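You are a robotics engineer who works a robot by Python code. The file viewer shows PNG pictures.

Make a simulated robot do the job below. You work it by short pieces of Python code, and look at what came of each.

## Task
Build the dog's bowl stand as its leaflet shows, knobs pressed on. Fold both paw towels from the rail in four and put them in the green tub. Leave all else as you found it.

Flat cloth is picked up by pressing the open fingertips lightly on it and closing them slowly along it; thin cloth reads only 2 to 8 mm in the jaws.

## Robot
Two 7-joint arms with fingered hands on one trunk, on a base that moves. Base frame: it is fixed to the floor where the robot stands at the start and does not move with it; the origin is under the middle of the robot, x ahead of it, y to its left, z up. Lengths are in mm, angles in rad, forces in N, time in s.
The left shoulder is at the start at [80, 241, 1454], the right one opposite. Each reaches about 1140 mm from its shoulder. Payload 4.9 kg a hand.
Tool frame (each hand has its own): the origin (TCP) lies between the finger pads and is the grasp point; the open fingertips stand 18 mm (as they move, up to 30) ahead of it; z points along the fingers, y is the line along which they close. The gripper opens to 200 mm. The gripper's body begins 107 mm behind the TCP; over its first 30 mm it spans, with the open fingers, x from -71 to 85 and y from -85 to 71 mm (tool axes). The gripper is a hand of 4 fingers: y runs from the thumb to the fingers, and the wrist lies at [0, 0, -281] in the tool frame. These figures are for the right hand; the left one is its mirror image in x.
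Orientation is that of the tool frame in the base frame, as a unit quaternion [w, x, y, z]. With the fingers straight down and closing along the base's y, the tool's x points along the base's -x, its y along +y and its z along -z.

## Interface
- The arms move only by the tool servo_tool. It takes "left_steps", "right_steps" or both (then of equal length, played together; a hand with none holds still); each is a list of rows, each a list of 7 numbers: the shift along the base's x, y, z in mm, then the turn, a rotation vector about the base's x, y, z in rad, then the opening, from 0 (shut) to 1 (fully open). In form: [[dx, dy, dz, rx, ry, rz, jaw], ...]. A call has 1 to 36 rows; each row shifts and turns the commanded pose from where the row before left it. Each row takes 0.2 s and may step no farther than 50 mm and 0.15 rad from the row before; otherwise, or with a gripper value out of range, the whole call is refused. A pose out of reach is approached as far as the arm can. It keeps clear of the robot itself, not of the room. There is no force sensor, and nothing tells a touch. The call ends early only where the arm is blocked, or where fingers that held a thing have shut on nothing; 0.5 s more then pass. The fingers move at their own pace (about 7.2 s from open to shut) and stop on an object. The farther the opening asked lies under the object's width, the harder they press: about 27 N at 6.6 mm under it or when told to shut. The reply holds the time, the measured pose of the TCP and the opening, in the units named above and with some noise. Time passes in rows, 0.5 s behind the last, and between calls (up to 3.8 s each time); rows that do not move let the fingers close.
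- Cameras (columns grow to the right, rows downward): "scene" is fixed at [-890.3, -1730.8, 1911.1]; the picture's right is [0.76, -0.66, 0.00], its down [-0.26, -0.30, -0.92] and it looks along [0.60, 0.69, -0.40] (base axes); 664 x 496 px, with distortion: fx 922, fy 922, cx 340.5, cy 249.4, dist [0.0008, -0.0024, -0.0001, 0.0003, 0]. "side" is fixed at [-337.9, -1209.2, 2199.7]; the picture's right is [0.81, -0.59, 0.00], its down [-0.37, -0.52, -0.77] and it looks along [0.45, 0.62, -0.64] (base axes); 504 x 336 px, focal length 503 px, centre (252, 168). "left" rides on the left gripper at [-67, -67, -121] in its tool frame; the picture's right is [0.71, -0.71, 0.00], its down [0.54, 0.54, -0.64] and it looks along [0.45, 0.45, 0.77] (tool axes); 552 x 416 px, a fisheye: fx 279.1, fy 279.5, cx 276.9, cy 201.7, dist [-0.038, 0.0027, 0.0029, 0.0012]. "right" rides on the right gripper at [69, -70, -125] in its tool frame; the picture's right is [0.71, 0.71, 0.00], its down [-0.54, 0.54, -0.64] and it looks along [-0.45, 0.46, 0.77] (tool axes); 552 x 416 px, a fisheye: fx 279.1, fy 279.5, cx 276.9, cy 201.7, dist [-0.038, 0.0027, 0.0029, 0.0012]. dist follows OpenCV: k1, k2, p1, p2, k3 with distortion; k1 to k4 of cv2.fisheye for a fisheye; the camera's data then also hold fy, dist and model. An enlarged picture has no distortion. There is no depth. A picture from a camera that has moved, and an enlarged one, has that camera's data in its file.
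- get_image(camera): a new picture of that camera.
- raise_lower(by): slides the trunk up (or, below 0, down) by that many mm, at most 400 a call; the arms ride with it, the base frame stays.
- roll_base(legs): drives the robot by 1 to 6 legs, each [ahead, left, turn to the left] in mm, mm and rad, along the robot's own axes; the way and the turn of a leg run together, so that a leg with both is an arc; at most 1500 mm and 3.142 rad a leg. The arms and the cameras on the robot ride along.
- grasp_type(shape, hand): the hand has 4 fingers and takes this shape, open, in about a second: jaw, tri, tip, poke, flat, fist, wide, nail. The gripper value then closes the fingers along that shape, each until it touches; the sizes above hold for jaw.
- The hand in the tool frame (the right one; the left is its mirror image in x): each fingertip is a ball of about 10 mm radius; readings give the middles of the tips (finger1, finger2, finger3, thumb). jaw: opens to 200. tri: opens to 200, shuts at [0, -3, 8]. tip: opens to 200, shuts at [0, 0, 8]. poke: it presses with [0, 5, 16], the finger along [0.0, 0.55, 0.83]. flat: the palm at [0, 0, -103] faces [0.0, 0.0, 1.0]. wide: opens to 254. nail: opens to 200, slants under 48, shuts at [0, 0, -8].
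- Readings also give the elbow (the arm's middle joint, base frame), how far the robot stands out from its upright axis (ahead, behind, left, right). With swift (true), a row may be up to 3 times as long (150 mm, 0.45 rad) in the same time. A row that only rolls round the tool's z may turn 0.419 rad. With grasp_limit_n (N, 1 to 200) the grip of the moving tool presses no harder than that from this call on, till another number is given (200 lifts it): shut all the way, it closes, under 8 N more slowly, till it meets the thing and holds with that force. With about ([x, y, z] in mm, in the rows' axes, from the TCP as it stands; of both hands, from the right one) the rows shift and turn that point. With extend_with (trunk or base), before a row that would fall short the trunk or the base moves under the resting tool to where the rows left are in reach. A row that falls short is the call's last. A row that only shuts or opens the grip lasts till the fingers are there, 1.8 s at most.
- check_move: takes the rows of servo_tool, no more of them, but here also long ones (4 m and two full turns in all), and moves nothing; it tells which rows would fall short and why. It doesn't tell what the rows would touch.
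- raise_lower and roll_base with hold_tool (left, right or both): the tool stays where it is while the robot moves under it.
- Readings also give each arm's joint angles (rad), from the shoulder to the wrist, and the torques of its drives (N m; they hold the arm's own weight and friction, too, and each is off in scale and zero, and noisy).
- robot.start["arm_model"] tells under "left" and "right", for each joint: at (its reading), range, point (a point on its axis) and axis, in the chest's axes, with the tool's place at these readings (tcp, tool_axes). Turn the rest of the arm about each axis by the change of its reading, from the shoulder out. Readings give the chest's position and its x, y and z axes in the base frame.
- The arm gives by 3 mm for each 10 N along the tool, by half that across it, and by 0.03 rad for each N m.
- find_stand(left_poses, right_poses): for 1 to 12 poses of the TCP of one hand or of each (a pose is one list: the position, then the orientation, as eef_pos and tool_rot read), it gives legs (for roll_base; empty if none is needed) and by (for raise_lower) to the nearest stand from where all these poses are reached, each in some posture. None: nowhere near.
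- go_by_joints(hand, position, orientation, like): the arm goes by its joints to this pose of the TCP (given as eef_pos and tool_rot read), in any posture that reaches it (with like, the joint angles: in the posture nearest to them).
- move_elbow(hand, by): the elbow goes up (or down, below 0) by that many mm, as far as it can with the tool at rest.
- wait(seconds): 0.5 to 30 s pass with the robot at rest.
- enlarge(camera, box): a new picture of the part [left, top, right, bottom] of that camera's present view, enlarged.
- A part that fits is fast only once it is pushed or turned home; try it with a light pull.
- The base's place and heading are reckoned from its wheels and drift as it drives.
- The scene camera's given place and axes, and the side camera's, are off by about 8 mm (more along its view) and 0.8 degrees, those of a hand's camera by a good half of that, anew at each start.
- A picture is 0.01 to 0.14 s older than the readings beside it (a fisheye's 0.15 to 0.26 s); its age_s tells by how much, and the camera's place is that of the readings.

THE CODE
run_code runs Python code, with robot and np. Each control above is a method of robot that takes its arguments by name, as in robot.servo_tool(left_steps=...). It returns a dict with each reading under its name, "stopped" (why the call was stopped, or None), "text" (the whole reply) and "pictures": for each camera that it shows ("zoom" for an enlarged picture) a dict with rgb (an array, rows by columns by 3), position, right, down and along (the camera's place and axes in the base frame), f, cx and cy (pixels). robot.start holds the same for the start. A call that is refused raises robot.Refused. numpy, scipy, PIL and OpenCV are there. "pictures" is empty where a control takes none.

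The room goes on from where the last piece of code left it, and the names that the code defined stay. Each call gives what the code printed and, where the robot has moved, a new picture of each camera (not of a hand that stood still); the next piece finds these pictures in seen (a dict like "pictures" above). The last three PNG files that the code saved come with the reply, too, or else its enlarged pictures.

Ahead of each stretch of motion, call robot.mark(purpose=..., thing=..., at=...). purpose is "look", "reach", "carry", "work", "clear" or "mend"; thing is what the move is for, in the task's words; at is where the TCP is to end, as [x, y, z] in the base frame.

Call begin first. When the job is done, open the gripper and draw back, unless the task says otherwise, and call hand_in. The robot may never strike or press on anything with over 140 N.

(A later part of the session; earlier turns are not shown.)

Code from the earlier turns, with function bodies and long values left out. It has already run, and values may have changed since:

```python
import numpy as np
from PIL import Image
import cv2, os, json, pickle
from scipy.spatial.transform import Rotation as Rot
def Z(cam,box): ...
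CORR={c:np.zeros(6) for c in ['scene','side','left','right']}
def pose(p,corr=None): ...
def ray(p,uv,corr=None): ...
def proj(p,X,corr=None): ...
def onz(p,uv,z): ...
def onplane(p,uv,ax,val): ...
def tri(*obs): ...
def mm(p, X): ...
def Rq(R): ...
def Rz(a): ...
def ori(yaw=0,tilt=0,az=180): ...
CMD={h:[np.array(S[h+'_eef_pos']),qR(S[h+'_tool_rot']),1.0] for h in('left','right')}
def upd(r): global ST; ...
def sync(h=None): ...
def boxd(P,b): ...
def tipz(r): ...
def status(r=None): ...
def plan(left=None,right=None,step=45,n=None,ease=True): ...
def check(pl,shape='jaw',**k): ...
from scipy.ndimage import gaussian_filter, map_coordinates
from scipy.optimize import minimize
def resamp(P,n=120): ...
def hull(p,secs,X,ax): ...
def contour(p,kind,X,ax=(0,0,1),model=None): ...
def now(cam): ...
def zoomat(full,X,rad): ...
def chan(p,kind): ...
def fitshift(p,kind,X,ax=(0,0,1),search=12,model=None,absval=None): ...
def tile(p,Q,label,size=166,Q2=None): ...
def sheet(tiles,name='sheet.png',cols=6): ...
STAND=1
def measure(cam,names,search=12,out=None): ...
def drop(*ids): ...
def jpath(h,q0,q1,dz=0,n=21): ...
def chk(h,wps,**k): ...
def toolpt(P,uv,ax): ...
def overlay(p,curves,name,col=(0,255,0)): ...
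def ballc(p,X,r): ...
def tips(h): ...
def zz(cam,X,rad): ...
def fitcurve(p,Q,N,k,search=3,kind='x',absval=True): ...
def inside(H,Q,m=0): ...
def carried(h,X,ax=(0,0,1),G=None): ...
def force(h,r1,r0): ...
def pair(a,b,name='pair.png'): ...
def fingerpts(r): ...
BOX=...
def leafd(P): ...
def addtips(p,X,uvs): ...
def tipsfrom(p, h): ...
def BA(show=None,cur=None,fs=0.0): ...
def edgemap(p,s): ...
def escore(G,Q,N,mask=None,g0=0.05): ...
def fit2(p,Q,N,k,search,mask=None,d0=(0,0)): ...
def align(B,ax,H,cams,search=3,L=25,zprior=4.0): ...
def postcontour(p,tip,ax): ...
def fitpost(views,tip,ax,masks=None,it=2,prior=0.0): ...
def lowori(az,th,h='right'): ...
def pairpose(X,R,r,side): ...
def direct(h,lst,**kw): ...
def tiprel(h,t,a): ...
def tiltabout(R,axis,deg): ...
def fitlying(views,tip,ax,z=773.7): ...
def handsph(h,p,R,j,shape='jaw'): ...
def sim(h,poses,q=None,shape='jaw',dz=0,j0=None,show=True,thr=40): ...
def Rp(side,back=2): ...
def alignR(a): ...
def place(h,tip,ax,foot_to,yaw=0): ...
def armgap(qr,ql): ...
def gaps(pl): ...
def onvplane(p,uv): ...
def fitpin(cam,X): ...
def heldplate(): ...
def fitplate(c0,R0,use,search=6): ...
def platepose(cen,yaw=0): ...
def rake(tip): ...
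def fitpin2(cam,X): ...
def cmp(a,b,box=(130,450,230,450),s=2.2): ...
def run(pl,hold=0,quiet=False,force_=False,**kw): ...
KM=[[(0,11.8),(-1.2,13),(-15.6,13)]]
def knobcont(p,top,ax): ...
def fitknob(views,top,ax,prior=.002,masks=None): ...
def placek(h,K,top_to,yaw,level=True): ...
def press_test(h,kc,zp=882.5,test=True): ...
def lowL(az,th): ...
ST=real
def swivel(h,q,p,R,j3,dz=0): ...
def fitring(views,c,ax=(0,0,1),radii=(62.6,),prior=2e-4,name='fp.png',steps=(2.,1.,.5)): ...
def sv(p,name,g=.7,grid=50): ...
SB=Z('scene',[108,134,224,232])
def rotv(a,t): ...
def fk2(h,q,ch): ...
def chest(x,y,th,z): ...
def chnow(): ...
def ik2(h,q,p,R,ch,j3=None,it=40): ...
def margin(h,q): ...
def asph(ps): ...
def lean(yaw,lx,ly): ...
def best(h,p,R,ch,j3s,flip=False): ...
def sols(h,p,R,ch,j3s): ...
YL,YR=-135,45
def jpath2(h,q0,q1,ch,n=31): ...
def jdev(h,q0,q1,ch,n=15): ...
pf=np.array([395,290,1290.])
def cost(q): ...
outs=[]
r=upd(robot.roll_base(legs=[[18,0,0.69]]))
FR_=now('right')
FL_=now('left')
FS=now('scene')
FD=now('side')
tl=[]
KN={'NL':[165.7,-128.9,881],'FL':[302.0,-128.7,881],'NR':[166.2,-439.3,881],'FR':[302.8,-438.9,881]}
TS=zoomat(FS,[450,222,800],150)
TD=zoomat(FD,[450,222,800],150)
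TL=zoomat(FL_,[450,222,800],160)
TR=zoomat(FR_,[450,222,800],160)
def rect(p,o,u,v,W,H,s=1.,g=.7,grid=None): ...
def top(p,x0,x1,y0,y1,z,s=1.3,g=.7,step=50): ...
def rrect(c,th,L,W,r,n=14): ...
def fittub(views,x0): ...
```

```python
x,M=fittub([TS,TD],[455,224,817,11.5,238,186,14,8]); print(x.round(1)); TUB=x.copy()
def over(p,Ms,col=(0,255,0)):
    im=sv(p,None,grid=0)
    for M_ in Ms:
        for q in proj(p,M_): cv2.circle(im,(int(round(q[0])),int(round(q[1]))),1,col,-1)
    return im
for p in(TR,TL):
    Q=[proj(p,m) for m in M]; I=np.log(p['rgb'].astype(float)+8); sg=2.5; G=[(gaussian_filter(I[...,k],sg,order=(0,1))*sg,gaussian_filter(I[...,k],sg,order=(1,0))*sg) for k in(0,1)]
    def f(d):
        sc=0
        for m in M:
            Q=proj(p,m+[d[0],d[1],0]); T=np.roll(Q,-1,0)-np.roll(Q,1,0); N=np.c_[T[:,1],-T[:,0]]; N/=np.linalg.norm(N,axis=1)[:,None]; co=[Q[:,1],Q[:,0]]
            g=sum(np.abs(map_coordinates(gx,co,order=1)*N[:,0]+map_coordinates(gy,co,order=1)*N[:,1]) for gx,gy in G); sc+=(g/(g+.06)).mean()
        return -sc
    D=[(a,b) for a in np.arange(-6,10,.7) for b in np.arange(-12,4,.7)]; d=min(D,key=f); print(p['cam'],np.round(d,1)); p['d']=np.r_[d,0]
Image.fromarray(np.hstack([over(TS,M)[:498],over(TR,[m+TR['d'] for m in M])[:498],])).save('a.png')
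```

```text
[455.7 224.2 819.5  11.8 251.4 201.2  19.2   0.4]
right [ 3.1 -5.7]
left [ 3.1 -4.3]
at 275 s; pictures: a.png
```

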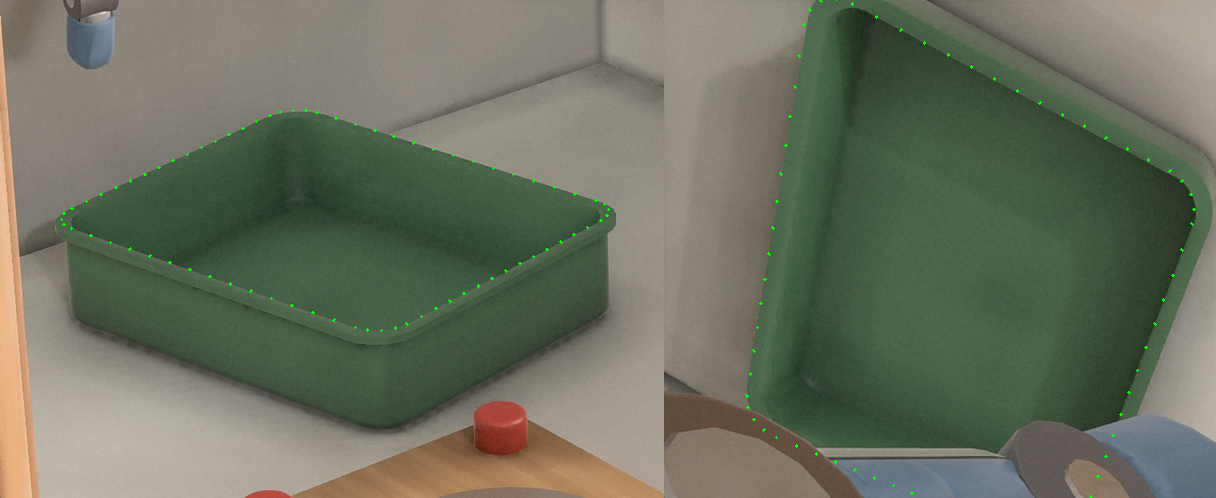

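```python
CORR0={k:v.copy() for k,v in CORR.items()}; STAND+=1
dl=np.degrees(-0.0085); cc=np.array([-230,-130,0.]); Tn=lambda X:(np.array(X,float)-cc)@Rz(dl).T+cc
for p in(FS,FD):
    o,R=pose(p); o0,R0=pose(p,np.zeros(6)); CORR[p['cam']]=np.r_[R0.T@(Tn(o)-o0),Rot.from_matrix(R0.T@Rz(dl)@R).as_rotvec()]
TC=Tn([455.7,224.2,0]); TA=11.3; ut=Rz(TA)@[0,1,0]; vt=Rz(TA)@[1,0,0]; print(TC)
TUBW=np.vstack([rrect(TC+[0,0,z],TA,250,200,19,n=30) for z in(816,800,785,770)])
for k in('tub','tub2','tub3','rail'): BOX.pop(k,None)
BOX['wally']=([-2000,404,0],[900,600,3000]); BOX['rod']=([130,326,1188],[770,352,1215]); BOX['blue']=([172,320,1018],[428,352,1200]); BOX['orange']=([466,314,1018],[722,350,1200])
BOX['top']=([138,-470,852],[330,-106,868.5]); BOX['post2']=([288,-147,760],[316,-119,882]); BOX['post4']=([152,-146,760],[180,-118,882])
def clear(P,rad):
    o={n:(boxd(P,b)-rad).min() for n,b in BOX.items()}; o['leaflet']=(leafd(P)-rad).min()
    o['tub']=(np.linalg.norm(P[:,None]-TUBW[None],axis=2).min(1)-rad-4).min() if P[:,2].min()<950 else 200
    return o
ch=chnow(); qr=np.array(ST['right_joint angles']); ql=np.array(ST['left_joint angles'])
# right: wrist forward/down, hand swung up into line with the forearm
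def wristik(h,q,W,ch,j3):
    q=q.copy()
    for _ in range(40):
        _,_,ps,ax=fk2(h,q,ch); e=np.r_[(W-ps[5])/300,j3-q[2]]; J=np.vstack([np.cross(ax[:4],ps[5]-ps[:4]).T/300,[0,0,1,0]]); q[:4]+=np.clip(np.linalg.solve(J,e),-.2,.2)
    return q
qa=wristik('right',qr,np.array([440,-70,1540.]),ch,-2.0); qa[4:]=[-1.75,.45,2.2]
pa,Ra,ps,_=fk2('right',qa,ch); print(qa.round(2),pa.round(),Ra[:,2].round(2),ps[3].round(),np.degrees(Rot.from_matrix(Ra@CMD['right'][1].T).magnitude()))
PL0=np.array([188,300,1275.]); RLr=lean(YL,-22,-14); RRr=lean(YR,-22,-14)
pl=plan(left=[((170,150,1200),lean(-60,-12,-10),.45),(PL0,RLr,.33)],right=[(pa,Ra,.33)])
check(pl); gaps(pl)
```

```text
[458.686 218.359   0.   ]
[ 1.02  1.46 -2.    2.03 -1.75  0.45  2.2 ] [ 388.  124. 1344.] [-0.19  0.69 -0.7 ] [ 474. -458. 1684.] 51.51611033535126
left 19 rows; ikerr 0.0002 q [-0.63  0.01  0.5   2.24 -0.   -1.8  -1.38] elbow [-218.   54. 1303.] 
  hand {'rod': (35, 16)} arm {}
right 19 rows; ikerr 0.0001 q [ 1.14  1.12 -1.78  2.05 -1.86  0.83  2.07] elbow [ 419. -486. 1547.] 
  hand {} arm {}
every row is in reach
left fingertips at the last pose, as now bent (base frame): [[140.0, 255.0, 1235.0], [240.0, 245.0, 1274.0], [240.0, 350.0, 1300.0], [140.0, 359.0, 1261.0]]
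right fingertips at the last pose, as now bent (base frame): [[361.0, 101.0, 1317.0], [350.0, 144.0, 1362.0], [411.0, 160.0, 1361.0], [422.0, 117.0, 1316.0]]
arm gap [84, 86, 91, 99, 110, 114, 118, 125, 131, 132, 131, 131, 131, 129, 129, 132, 136, 140, 143]
at 275 s; pictures: scene, side
```

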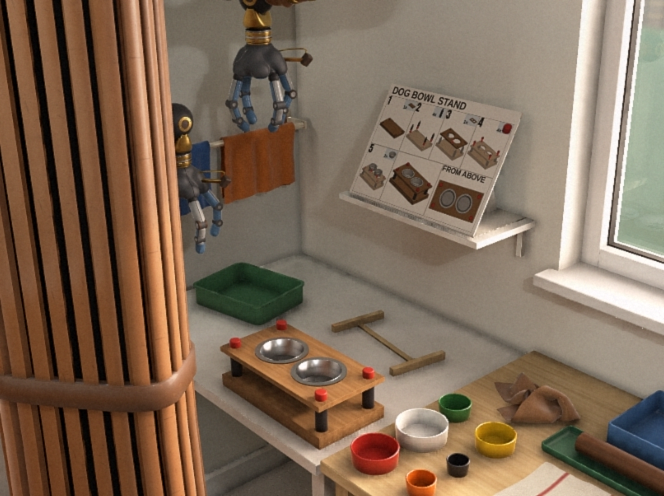

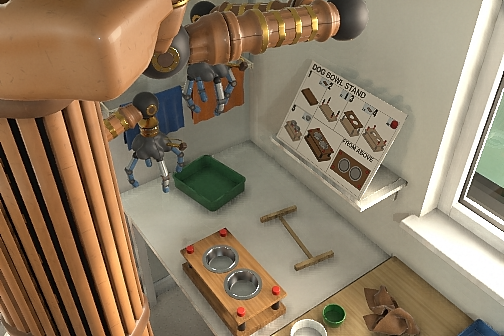

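```python
qa=wristik('right',qr,np.array([440,-80,1490.]),ch,-1.85); qa[4:]=[-1.8,.42,2.15]
pa,Ra,ps,_=fk2('right',qa,ch); print(qa.round(2),pa.round(),Ra[:,2].round(2),ps[3].round())
pl=plan(left=[((170,150,1200),lean(-60,-12,-10),.33),(PL0,RLr,.33)],right=[(pa,Ra,.33)])
check(pl); gaps(pl)
robot.mark(purpose='reach',thing='blue paw towel on the rail',at=PL0.tolist())
run(pl,hold=0)
ch=chnow(); qr=np.array(ST['right_joint angles'])
def cost(q):
    d,L,P=jdev('right',qr,q,ch); p,R,ps,_=fk2('right',q,ch)
    return L+1.05*np.linalg.norm(p-pf)+250*Rot.from_matrix(R@RRr.T).magnitude()+20*max(0,d-150)+20*max(0,P[:,1].max()-270)+2000*max(0,q[5]+.4)+2000*max(0,.3-margin('right',q))+20*max(0,min(P[0,2],P[-1,2])-P[:,2].min()-30)+1000*max(0,.3-q[4])+300*abs(q[2]+1.75)+10*max(0,330-P[:,0].min())
for s in([.9,1.2,-1.7,2.0,.6,-.5,-.3],[.7,1.1,-1.8,1.9,.8,-.8,-.3]):
    r_=minimize(cost,s,method='Powell',options=dict(maxfev=2500)); q=r_.x; d,L,P=jdev('right',qr,q,ch); p,R,ps,_=fk2('right',q,ch); outs.append(q)
    print(round(r_.fun),q.round(2),round(d),round(L),p.round(),R[:,2].round(2),'elb',ps[3].round(),P[::3].round().tolist())
```

```text
[ 1.18  1.06 -1.85  1.98 -1.8   0.42  2.15] [ 403.  174. 1375.] [-0.13  0.9  -0.41] [ 402. -492. 1523.]
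left 19 rows; ikerr 0.0002 q [-0.63  0.01  0.5   2.24 -0.   -1.8  -1.38] elbow [-218.   54. 1303.] 
  hand {'rod': (35, 16)} arm {}
right 19 rows; ikerr 0.0002 q [ 1.23  0.9  -1.75  2.   -1.85  0.6   2.08] elbow [ 361. -488. 1466.] 
  hand {} arm {}
every row is in reach
left fingertips at the last pose, as now bent (base frame): [[140.0, 255.0, 1235.0], [240.0, 245.0, 1274.0], [240.0, 350.0, 1300.0], [140.0, 359.0, 1261.0]]
right fingertips at the last pose, as now bent (base frame): [[368.0, 166.0, 1350.0], [374.0, 193.0, 1406.0], [437.0, 197.0, 1397.0], [430.0, 170.0, 1339.0]]
arm gap [84, 85, 91, 99, 110, 122, 128, 137, 134, 132, 131, 132, 132, 134, 136, 137, 139, 142, 144]
t 278.8 stopped: None
left [187.7, 300.5, 1274.5] err [-0.3  0.5 -0.5] [-0.     0.004  0.004] w 66.0 elbow [-219.0, 55.0, 1303.0] q [-0.57  0.    0.44  2.24 -0.   -1.79 -1.38]
right [403.7, 174.3, 1376.5] err [0.4 0.7 1.1] [-0.004 -0.002  0.001] w 65.4 elbow [360.0, -487.0, 1464.0] q [ 1.23  0.89 -1.75  2.   -1.85  0.61  2.08]
chest [-162.6, -202.5, 1749.9] base [-167.4, -203.5, 0.677]
612 [ 0.85  1.19 -1.98  1.83  0.32 -0.4  -0.13] 103 291 [ 423.  256. 1302.] [ 0.08  0.86 -0.51] elb [ 454. -376. 1572.] [[399.0, 173.0, 1380.0], [352.0, 208.0, 1423.0], [355.0, 238.0, 1445.0], [386.0, 263.0, 1424.0], [415.0, 269.0, 1360.0]]
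639 [ 0.9   1.06 -1.89  1.92  0.4  -0.66 -0.34] 134 369 [ 406.  244. 1302.] [ 0.15  0.8  -0.58] elb [ 428. -386. 1523.] [[399.0, 173.0, 1380.0], [358.0, 215.0, 1452.0], [374.0, 245.0, 1488.0], [412.0, 267.0, 1461.0], [426.0, 266.0, 1374.0]]
at 279 s; pictures: scene, right, left, side
```

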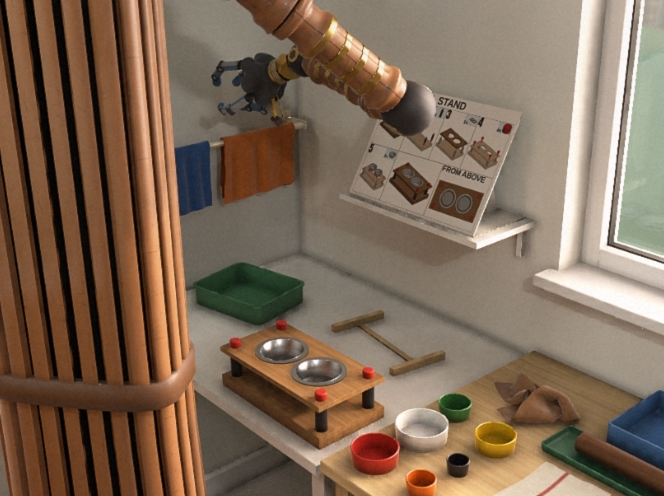

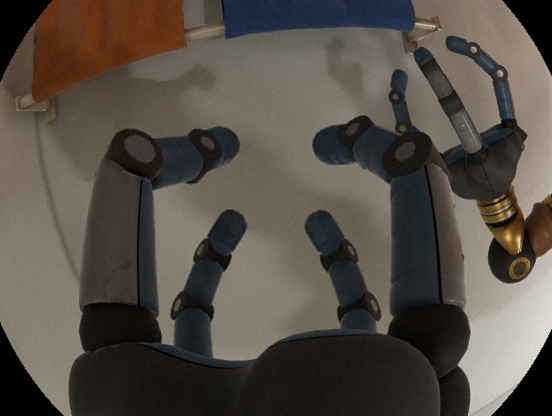

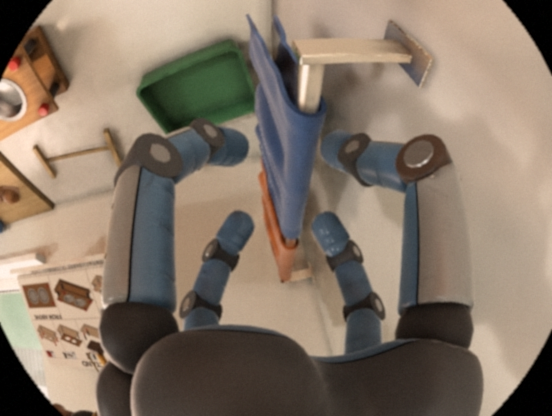

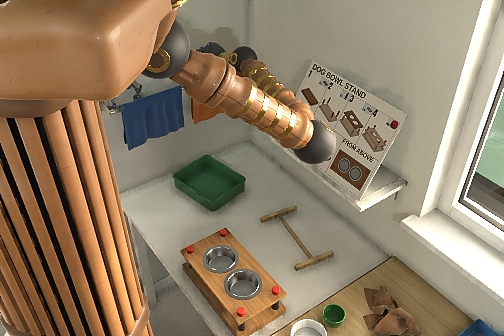

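```python
FL_=now('left'); FR_=now('right'); FD=now('side')
L1=Z('left',[225,5,365,145]); R1=Z('right',[165,0,275,70]); R2=Z('right',[365,0,455,70]); D1=Z('side',[95,70,205,160])
sv(L1,'a.png'); Image.fromarray(np.vstack([sv(R1,None),sv(R2,None)]) if R1['rgb'].shape[1]==R2['rgb'].shape[1] else sv(R1,None)).save('b.png'); sv(D1,'c.png'); print([p['rgb'].shape for p in(L1,R1,R2,D1)])
```

```text
[(552, 552, 3), (552, 552, 3), (552, 552, 3), (336, 504, 3)]
at 279 s; pictures: a.png, b.png, c.png
```

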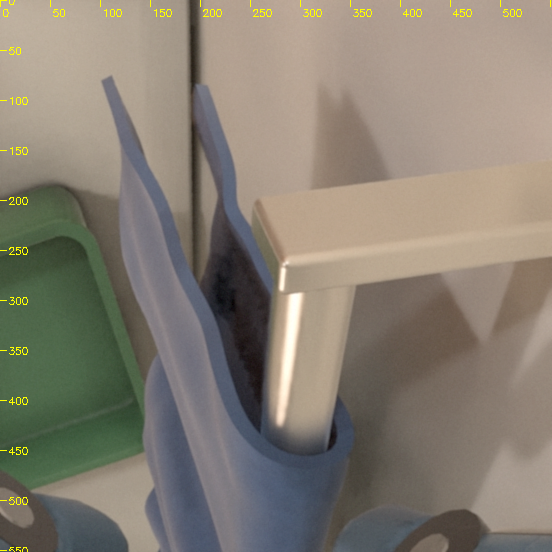

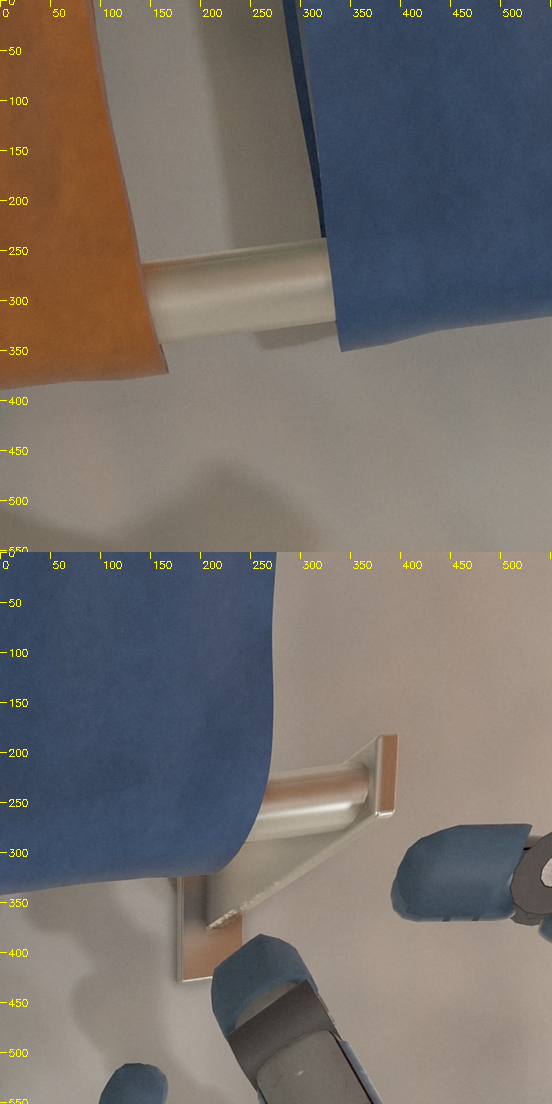

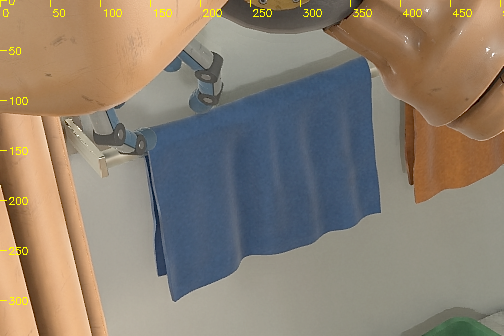

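```python
from scipy.optimize import least_squares
dr=Rz(dl)@[1,0,0]
E=[(L1,(272,300)),(L1,(352,300)),(L1,(262,420)),(L1,(334,420)),(R2,(300,216)),(R2,(300,283)),(R1,(240,250)),(R1,(240,331))]
def res(x):
    out=[]
    for p,uv in E:
        o,d=ray(p,uv); n_=np.cross(d,dr); n_/=np.linalg.norm(n_); out.append(abs((np.array([300,x[0],x[1]])-o)@n_)-x[2])
    return out
r_=least_squares(res,[339,1200,9]); print(r_.x.round(1),np.round(r_.fun,1)); ROD=r_.x
rody=lambda x: ROD[0]+dr[1]*(x-300)
print('top near',onplane(L1,(300,466),2,1214).round(1),'R2',onplane(R2,(222,320),1,rody(180)).round(1))
print('top far',onplane(R1,(341,351),1,rody(428)).round(1),'orange near',onplane(R1,(168,373),1,rody(470)).round(1))
print('fb near',tri((L1,(106,77)),(D1,(174,302)),(SB,(168,491))))
print('bb near',tri((L1,(201,85)),(D1,(159,277)),(SB,(137,451))))
print('fb far',tri((D1,(381,212)),(SB,(567,363))))
print('bracket',tri((L1,(286,291)),(R2,(381,265))))
for uv in((352,440),(338,440),(240,430),(228,430),(300,466),(300,453)): print(uv,onplane(L1,uv,0,180).round(1))
```

```text
[ 335.  1201.8    8.9] [ 0.2 -0.4  0.   0.6 -0.   0.2 -0.2 -0.5]
top near [ 183.2  333.8 1214. ] R2 [ 182.8  336.  1219.3]
top far [ 427.3  333.9 1218.7] orange near [ 474.6  333.6 1218.2]
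fb near (array([ 172.622,  317.415, 1024.629]), [1.3, 1.0, 1.3])
bb near (array([ 173.125,  348.921, 1037.6  ]), [1.0, 1.0, 0.7])
fb far (array([ 420.336,  319.539, 1033.462]), [0.1, 0.1])
bracket (array([ 135.166,  325.605, 1213.686]), [0.1, 0.1])
(352, 440) [ 180.   348.1 1211.4]
(338, 440) [ 180.   344.6 1210.6]
(240, 430) [ 180.   321.  1201.3]
(228, 430) [ 180.   318.  1200.6]
(300, 466) [ 180.   332.5 1217.1]
(300, 453) [ 180.   333.8 1212.8]
at 279 s; pictures: none, as the robot has not moved
```

```python
qb=outs[-2]; pb,Rb,_,_=fk2('right',qb,chnow()); print(jpath2('right',np.array(ST['right_joint angles']),qb,chnow())[:3])
robot.mark(purpose='reach',thing='blue paw towel on the rail',at=pb.tolist())
try:
    r=upd(robot.go_by_joints(hand='right',position=pb.tolist(),orientation=list(map(float,Rq(Rb))),like=qb.tolist())); sync('right'); status()
except robot.Refused as e: print('refused',e)
```

```text
(103, {'wally': 105, 'rod': 84, 'blue': 88, 'orange': 91}, {})
t 283.3 stopped: None
left [187.9, 300.6, 1274.7] err [-0.1  0.6 -0.3] [0.001 0.001 0.004] w 66.0 elbow [-219.0, 55.0, 1303.0] q [-0.57  0.    0.44  2.24 -0.   -1.79 -1.37]
right [422.5, 255.8, 1302.0] err [0. 0. 0.] [0. 0. 0.] w 65.4 elbow [454.0, -380.0, 1567.0] q [ 0.86  1.19 -1.97  1.85  0.33 -0.42 -0.15]
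chest [-162.3, -201.7, 1749.4] base [-167.4, -203.5, 0.677]
at 283 s; pictures: scene, right, side
```

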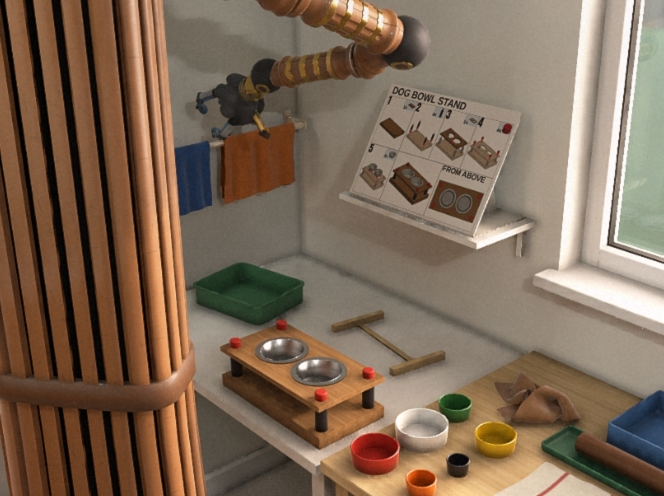

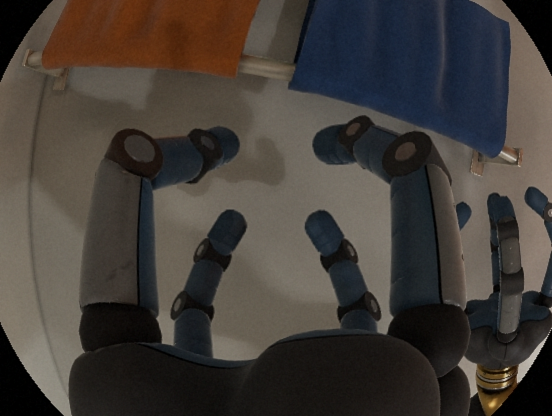

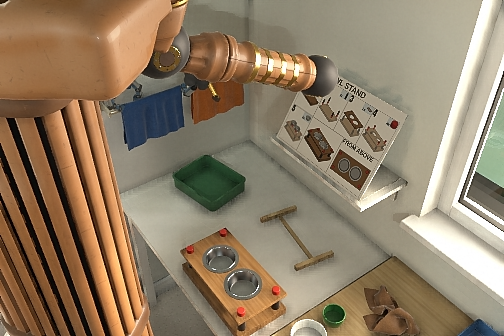

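```python
def lowside(yaw,d): 
    s=ori(yaw).T@np.array(d,float); return s[:2]/np.linalg.norm(s[:2])
SL=lowside(YL,[-1,0,0]); SR=lowside(YR,[-1,0,0]); print(SL,SR)
def railpose(x,h,r,R,side,ly):
    up=rotv([1,0,0],-np.radians(ly))@[0,0,1]
    return pairpose(np.array([x,rody(x),ROD[1]])+h*up,R,r,side)
LY=-14; xl,xr=199,392
pl=plan(left=[(railpose(xl,45,41,RLr,SL,LY),RLr,.31),(railpose(xl,30,41,RLr,SL,LY),RLr,.31)],
        right=[(railpose(xr,62,41,RRr,SR,LY)+[0,-8,0],lean(YR,-16,-26),.31),(railpose(xr,30,41,RRr,SR,LY),RRr,.31)],n=9)
check(pl); gaps(pl)
robot.mark(purpose='reach',thing='blue paw towel on the rail',at=railpose(xr,3,41,RRr,SR,LY).tolist())
run(pl,hold=1)
print(tips('left').round(1),tips('right').round(1))
```

```text
[-0.707 -0.707] [0.707 0.707]
left 9 rows; ikerr 0.0002 q [-0.56  0.07  0.44  2.1  -0.02 -1.72 -1.41] elbow [-192.   60. 1306.] 
  hand {'wally': (21, 8), 'rod': (13, 8), 'blue': (20, 8)} arm {}
right 9 rows; ikerr 0.0001 q [ 0.2   1.42 -1.95  1.45  0.96 -1.16 -0.14] elbow [ 418. -106. 1666.] 
  hand {'wally': (22, 8), 'rod': (13, 8), 'blue': (21, 8)} arm {}
every row is in reach
left fingertips at the last pose, as now bent (base frame): [[197.0, 300.0, 1223.0], [253.0, 295.0, 1245.0], [253.0, 353.0, 1259.0], [197.0, 359.0, 1237.0]]
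right fingertips at the last pose, as now bent (base frame): [[391.0, 298.0, 1222.0], [391.0, 357.0, 1238.0], [447.0, 351.0, 1260.0], [447.0, 292.0, 1245.0]]
arm gap [113, 107, 101, 88, 78, 70, 65, 61, 59]
t 286.5 stopped: None
left [221.8, 325.2, 1248.7] err [-1.1  1.   0.1] [0.001 0.001 0.004] w 62.0 elbow [-193.0, 59.0, 1306.0] q [-0.55  0.06  0.44  2.11 -0.02 -1.71 -1.4 ]
right [416.6, 322.8, 1248.6] err [ 0.7  0.2 -0. ] [-0.    -0.005 -0.001] w 62.6 elbow [420.0, -109.0, 1665.0] q [ 0.21  1.42 -1.95  1.46  0.95 -1.17 -0.13]
chest [-162.3, -199.4, 1749.5] base [-167.4, -203.5, 0.677]
[[ 198.   301.3 1223.9]
 [ 251.3  296.3 1244.5]
 [ 250.4  352.2 1259.1]
 [ 198.   357.5 1238.4]] [[ 393.5  300.1 1224.5]
 [ 393.5  354.5 1237.7]
 [ 444.9  349.8 1259.1]
 [ 446.   294.5 1244.7]]
at 287 s; pictures: scene, right, left, side
```

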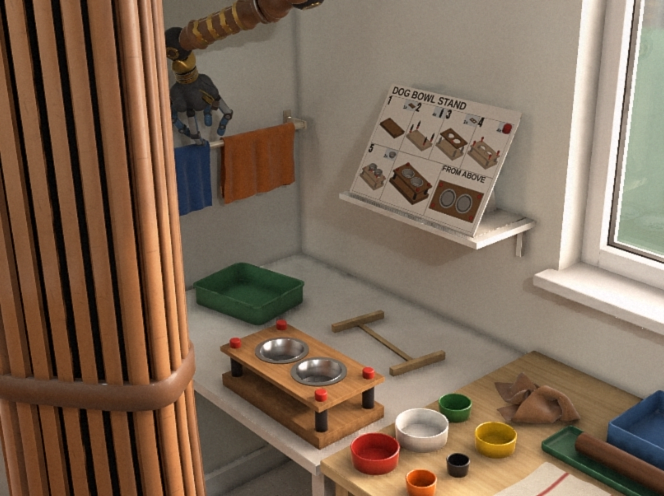

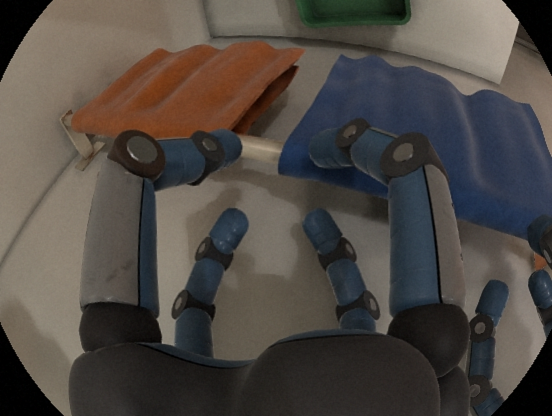

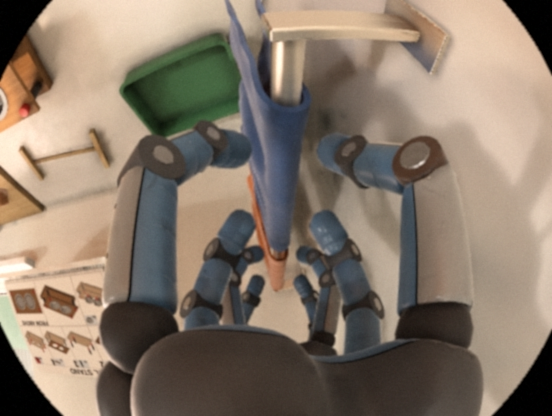

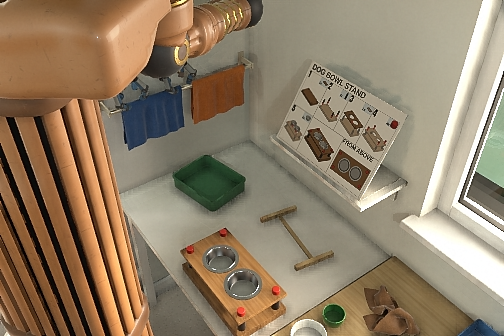

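```python
def both(seq,xl,xr,RL,RR,ly):
    return {**direct('left',[(railpose(xl,h,r,RL,SL,ly),RL,j) for h,r,j in seq]),**direct('right',[(railpose(xr,h,r,RR,SR,ly),RR,j) for h,r,j in seq])}
pl=both([(20,41,.31),(9,41,.31),(3,40,.30),(3,36,.26),(3,33,.21),(3,32,.16)],xl,xr,RLr,RRr,LY)
run(pl,hold=1,grasp_limit_n=8)
for h in('left','right'): print(h,ST[h+'_fingertips'],tips(h).round(1).tolist())
a=Z('left',[190,70,370,250]); b=Z('right',[190,90,380,260]); Image.fromarray(np.hstack([sv(a,None,grid=0),sv(b,None,grid=0)])).save('a.png')
```

```text
t 289.2 stopped: None
left [215.5, 333.0, 1220.9] err [-1.5  1.7  0.8] [0.    0.002 0.003] w 32.5 elbow [-208.0, 58.0, 1304.0] q [-0.54  0.03  0.44  2.07  0.   -1.64 -1.41]
right [409.6, 330.4, 1220.9] err [-0.4  0.7  0.8] [-0.001 -0.003 -0.001] w 31.6 elbow [408.0, -100.0, 1645.0] q [ 0.18  1.37 -1.96  1.4   0.92 -1.15 -0.13]
chest [-163.5, -199.4, 1749.6] base [-167.4, -203.5, 0.677]
left [[-20.9, 3.1, 5.6], [-0.2, 19.5, 5.1], [19.2, 0.6, 4.9], [0.6, -24.9, 7.8]] [[206.0, 318.9, 1207.2], [230.1, 319.4, 1217.9], [230.3, 345.6, 1224.7], [202.4, 353.8, 1212.0]]
right [[27.4, -1.7, 9.7], [-1.9, 26.1, 8.0], [-25.1, -0.1, 8.4], [0.3, -24.9, 8.8]] [[396.4, 314.3, 1200.6], [396.8, 353.0, 1212.2], [429.3, 347.8, 1224.1], [429.0, 313.5, 1215.1]]
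at 289 s; pictures: scene, right, left, side, a.png
```

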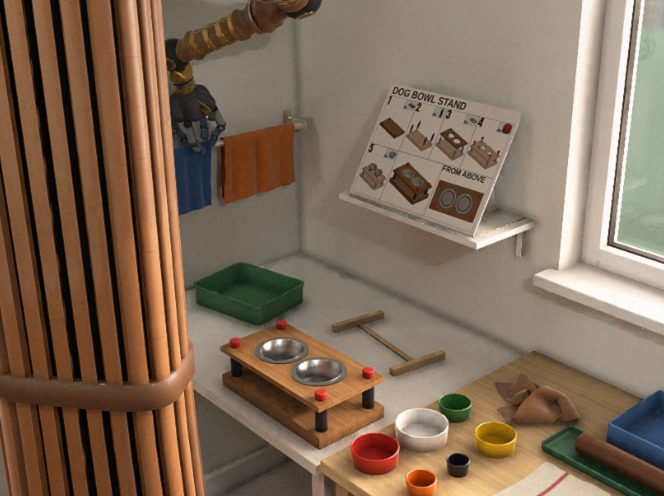

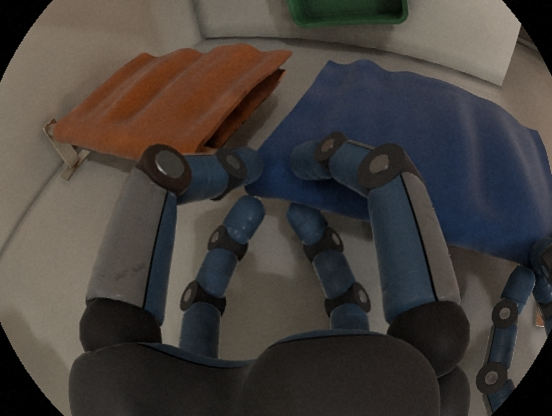

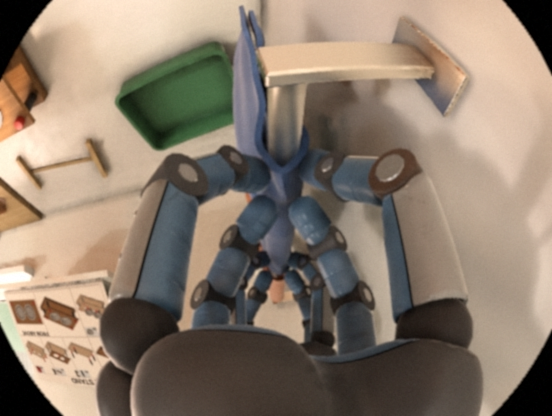

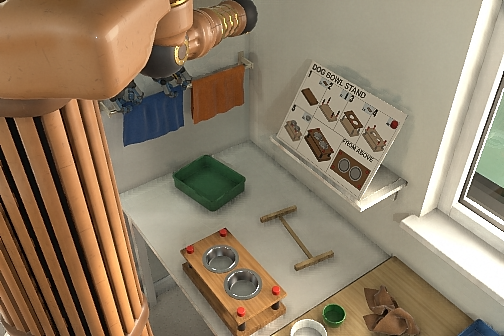

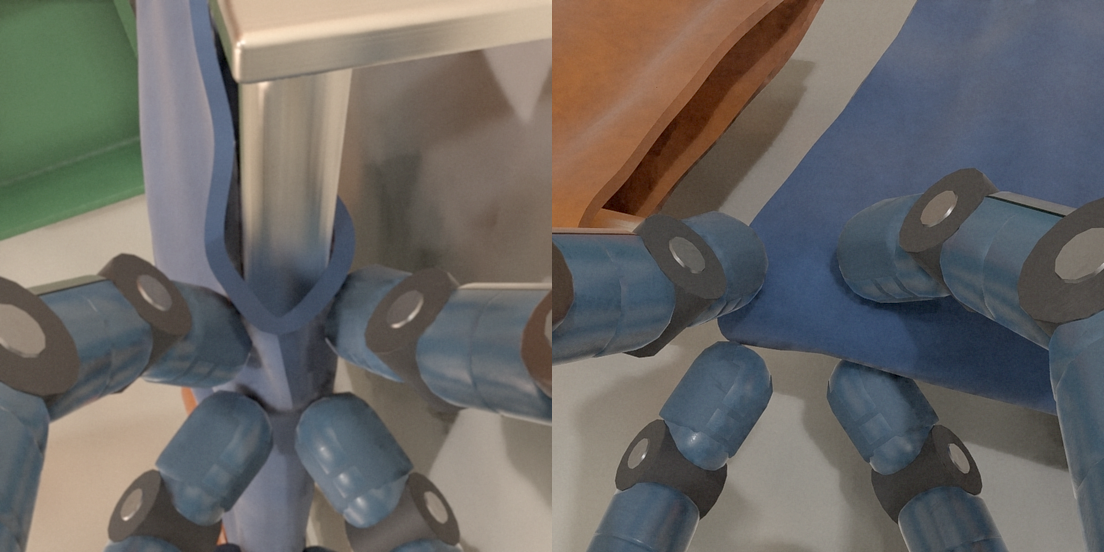

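```python
robot.mark(purpose='work',thing='pinch the blue towel off the rail',at=railpose(xr,36,11,RRr,SR,LY).tolist())
pl=both([(4,30,.12),(5,28,.10),(8,25,.08),(11,22.5,.05),(13.5,19.5,.02),(15.5,16.5,0),(17.5,13.5,0),(19.5,11,0),(23,11,0),(29,11,0),(38,11,0)],xl,xr,RLr,RRr,LY)
run(pl,hold=1)
for h in('left','right'): print(h,ST[h+'_fingertips'],tips(h).round(1).tolist())
a=Z('left',[190,50,370,230]); b=Z('right',[190,70,380,260]); Image.fromarray(np.hstack([sv(a,None,grid=0),sv(b,None,grid=0)])).save('a.png')
sv(Z('side',[95,65,205,160]),'b.png')
```

```text
t 292.3 stopped: None
left [202.2, 325.0, 1248.1] err [-1.   0.8 -0.6] [0.001 0.001 0.004] w 20.8 elbow [-211.0, 57.0, 1304.0] q [-0.53  0.02  0.43  2.15  0.   -1.72 -1.41]
right [396.8, 323.0, 1248.1] err [ 0.6  0.5 -0.6] [-0.    -0.005 -0.001] w 0.0 elbow [416.0, -104.0, 1663.0] q [ 0.19  1.41 -1.95  1.48  0.94 -1.19 -0.09]
chest [-162.6, -199.2, 1749.7] base [-167.4, -203.5, 0.677]
left [[-14.1, 1.8, 4.6], [-0.2, 13.3, 4.3], [11.8, -1.1, 4.2], [-0.6, -17.2, 6.4]] [[195.9, 315.9, 1238.1], [212.4, 315.9, 1245.3], [210.8, 334.1, 1249.3], [192.9, 338.9, 1240.6]]
right [[13.3, -3.2, 11.2], [-2.2, 14.3, 10.9], [-10.6, 2.6, 10.9], [0.0, -8.4, 9.8]] [[394.4, 314.8, 1232.6], [393.0, 337.5, 1238.0], [406.2, 334.0, 1242.7], [406.0, 318.9, 1240.1]]
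at 293 s; pictures: scene, right, left, side, a.png, b.png
```

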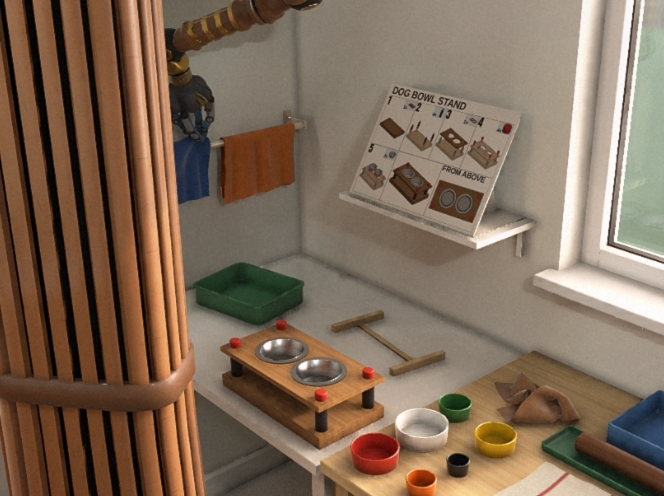

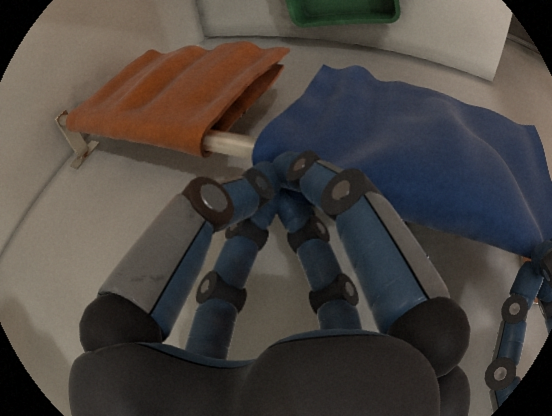

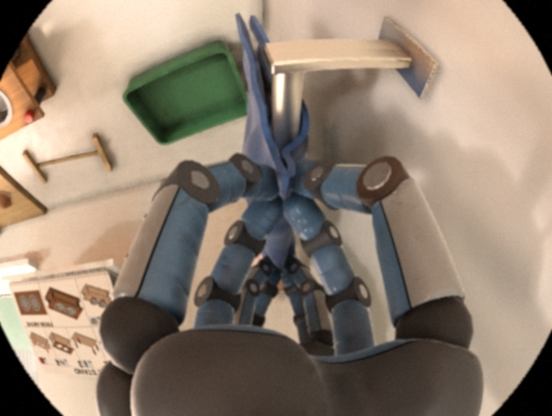

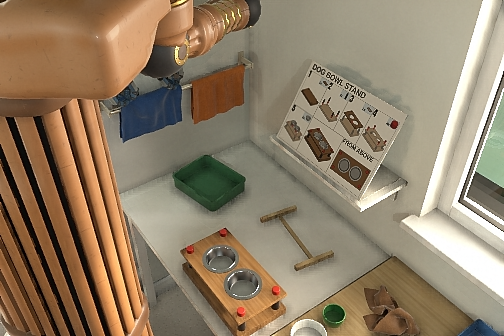

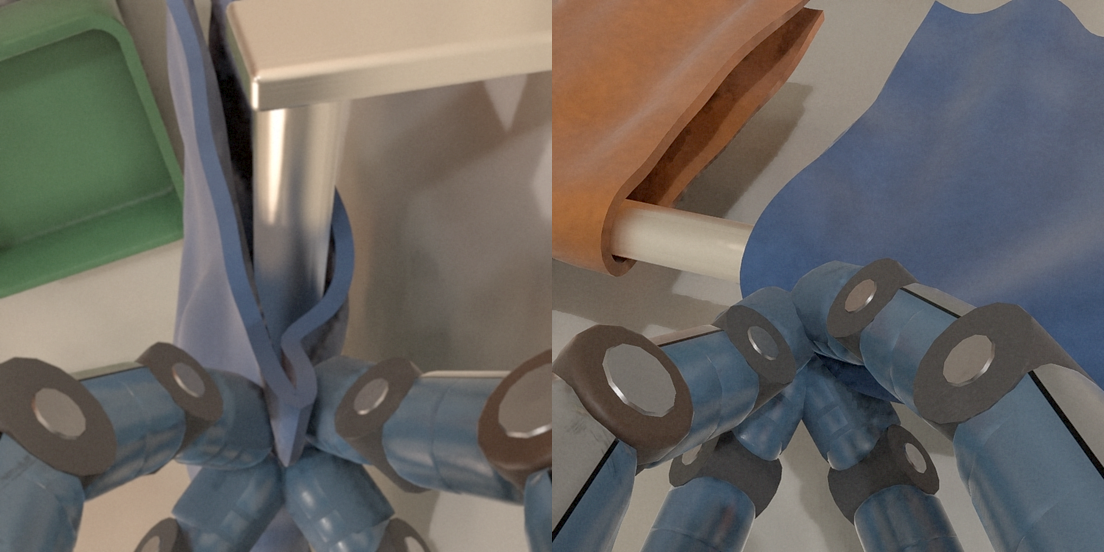

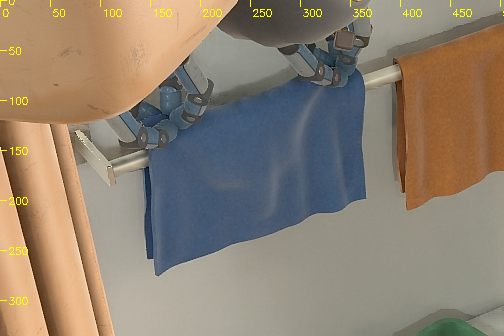

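```python
D=Z('side',[95,65,205,160]); print('fb near',onplane(D,(157,276),1,320).round(),'fb far',onplane(D,(367,199),1,320).round())
PLc=CMD['left'][0].copy(); DX=CMD['right'][0]-PLc; print(DX)
def pair(wps,dx=None,**k):
    """waypoints (left TCP, ly, jaw); the right hand keeps its offset"""
    d=DX if dx is None else dx
    return plan(left=[(np.array(p,float),lean(YL,-22,ly),j) for p,ly,j in wps],right=[(np.array(p,float)+d,lean(YR,-22,ly),j) for p,ly,j in wps],**k)
pl=pair([((201,308,1315),-19,0),((192,275,1362),-26,0),((160,252,1350),-26,0),((128,250,1310),-22,0)],n=14)
check(pl); gaps(pl)
```

```text
fb near [ 157.  320. 1066.] fb far [ 414.  320. 1063.]
[193.    -1.64   0.  ]
left 14 rows; ikerr 0.0002 q [-0.64 -0.17  0.33  2.48 -0.15 -1.82 -1.28] elbow [-295.   49. 1302.] 
  hand {'wally': (32, 0), 'rod': (20, 0), 'blue': (34, 0)} arm {}
right 14 rows; ikerr 0.0001 q [ 0.35  1.46 -1.94  1.95  0.77 -1.32  0.21] elbow [ 452. -161. 1688.] 
  hand {'wally': (36, 0), 'rod': (22, 0), 'blue': (36, 0)} arm {}
every row is in reach
left fingertips at the last pose, as now bent (base frame): [[121.0, 243.0, 1299.0], [137.0, 242.0, 1306.0], [136.0, 260.0, 1312.0], [118.0, 266.0, 1305.0]]
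right fingertips at the last pose, as now bent (base frame): [[319.0, 243.0, 1294.0], [318.0, 264.0, 1302.0], [331.0, 259.0, 1306.0], [330.0, 246.0, 1301.0]]
arm gap [59, 59, 59, 59, 59, 59, 59, 59, 59, 59, 59, 59, 59, 59]
at 293 s; pictures: scene, side, 976_zoom.png
```

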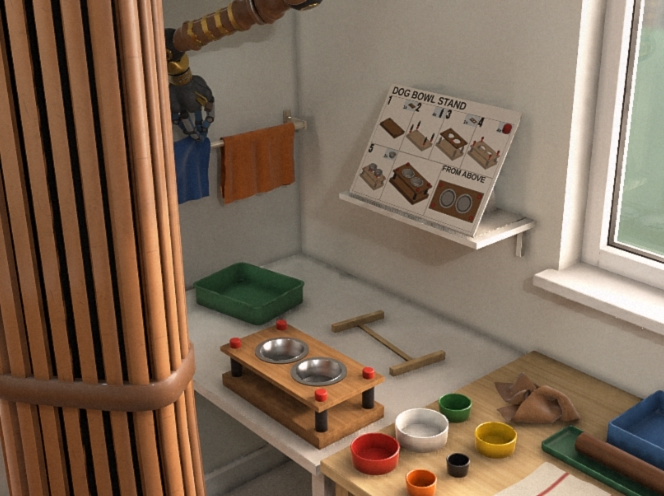

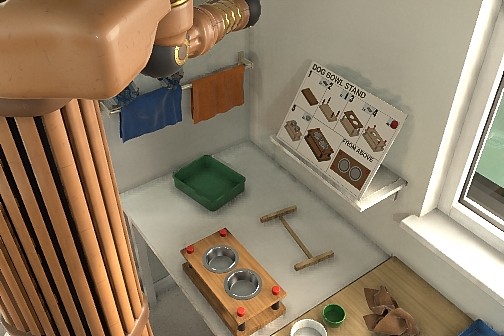

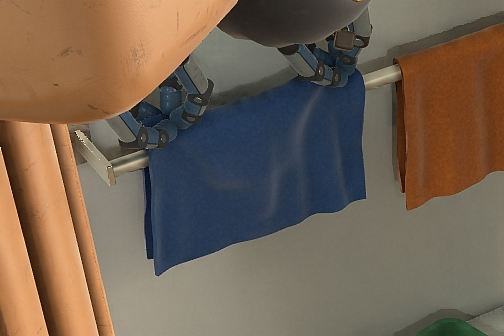

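```python
pl=pair([((201,308,1315),-19,0),((195,275,1362),-26,0),((180,250,1345),-26,0),((165,248,1290),-22,0)],n=15)
check(pl)
robot.mark(purpose='carry',thing='blue paw towel to the table',at=[165,248,1290])
run(pl,hold=2)
for h in('left','right'): print(h,ST[h+'_fingertips'])
sv(Z('side',[85,60,225,170]),'b.png')
```

```text
left 15 rows; ikerr 0.0002 q [-0.66 -0.12  0.31  2.38 -0.19 -1.77 -1.26] elbow [-273.   49. 1300.] 
  hand {'wally': (32, 0), 'rod': (19, 0), 'blue': (33, 0)} arm {}
right 15 rows; ikerr 0.0001 q [ 0.4   1.45 -1.97  1.9   0.75 -1.25  0.15] elbow [ 458. -180. 1679.] 
  hand {'wally': (36, 0), 'rod': (21, 0), 'blue': (35, 0)} arm {}
every row is in reach
left fingertips at the last pose, as now bent (base frame): [[158.0, 241.0, 1279.0], [174.0, 240.0, 1286.0], [173.0, 258.0, 1292.0], [156.0, 264.0, 1285.0]]
right fingertips at the last pose, as now bent (base frame): [[356.0, 241.0, 1274.0], [355.0, 262.0, 1282.0], [368.0, 257.0, 1286.0], [368.0, 244.0, 1281.0]]
t 296.3 stopped: None
left [164.8, 248.6, 1289.4] err [-0.2  0.6 -0.6] [-0.003  0.004  0.004] w 20.1 elbow [-274.0, 49.0, 1302.0] q [-0.72 -0.13  0.37  2.38 -0.18 -1.77 -1.25]
right [359.5, 246.5, 1289.3] err [ 1.5  0.1 -0.7] [-0.003 -0.003 -0.006] w 0.0 elbow [458.0, -181.0, 1677.0] q [ 0.39  1.44 -1.97  1.89  0.74 -1.26  0.15]
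chest [-162.7, -200.5, 1750.0] base [-167.4, -203.5, 0.677]
left [[-13.2, 2.1, 4.3], [-0.3, 12.3, 4.5], [12.1, 0.6, 4.4], [0.4, -16.1, 6.4]]
right [[13.3, -3.2, 11.2], [-2.2, 14.3, 10.9], [-10.6, 2.6, 10.9], [0.0, -8.4, 9.8]]
at 296 s; pictures: scene, right, left, side, b.png
```

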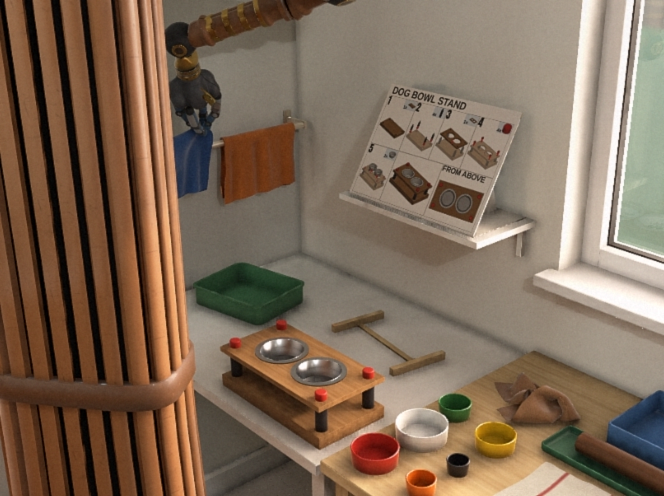

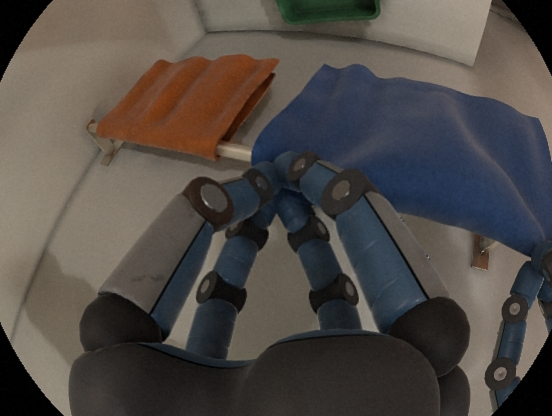

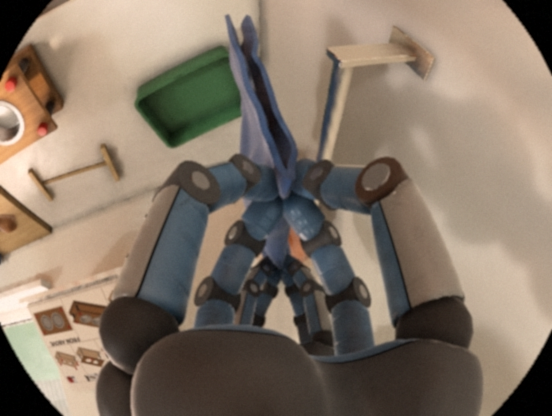

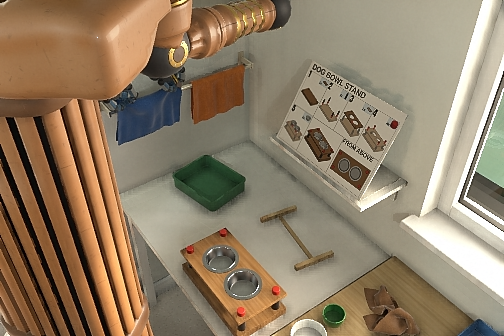

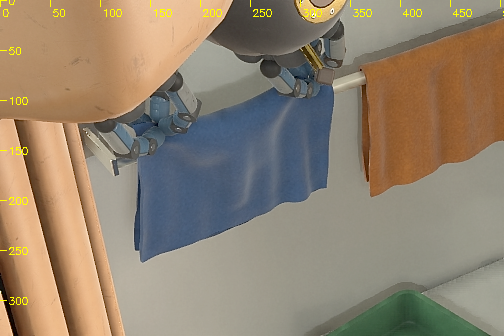

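```python
D=Z('side',[100,80,200,155]); L=Z('left',[200,0,290,70]); Rr=Z('right',[300,45,390,110])
sv(D,'a.png'); Image.fromarray(np.hstack([sv(L,None),sv(Rr,None)])).save('b.png')
```

```text
at 300 s; pictures: a.png, b.png
```

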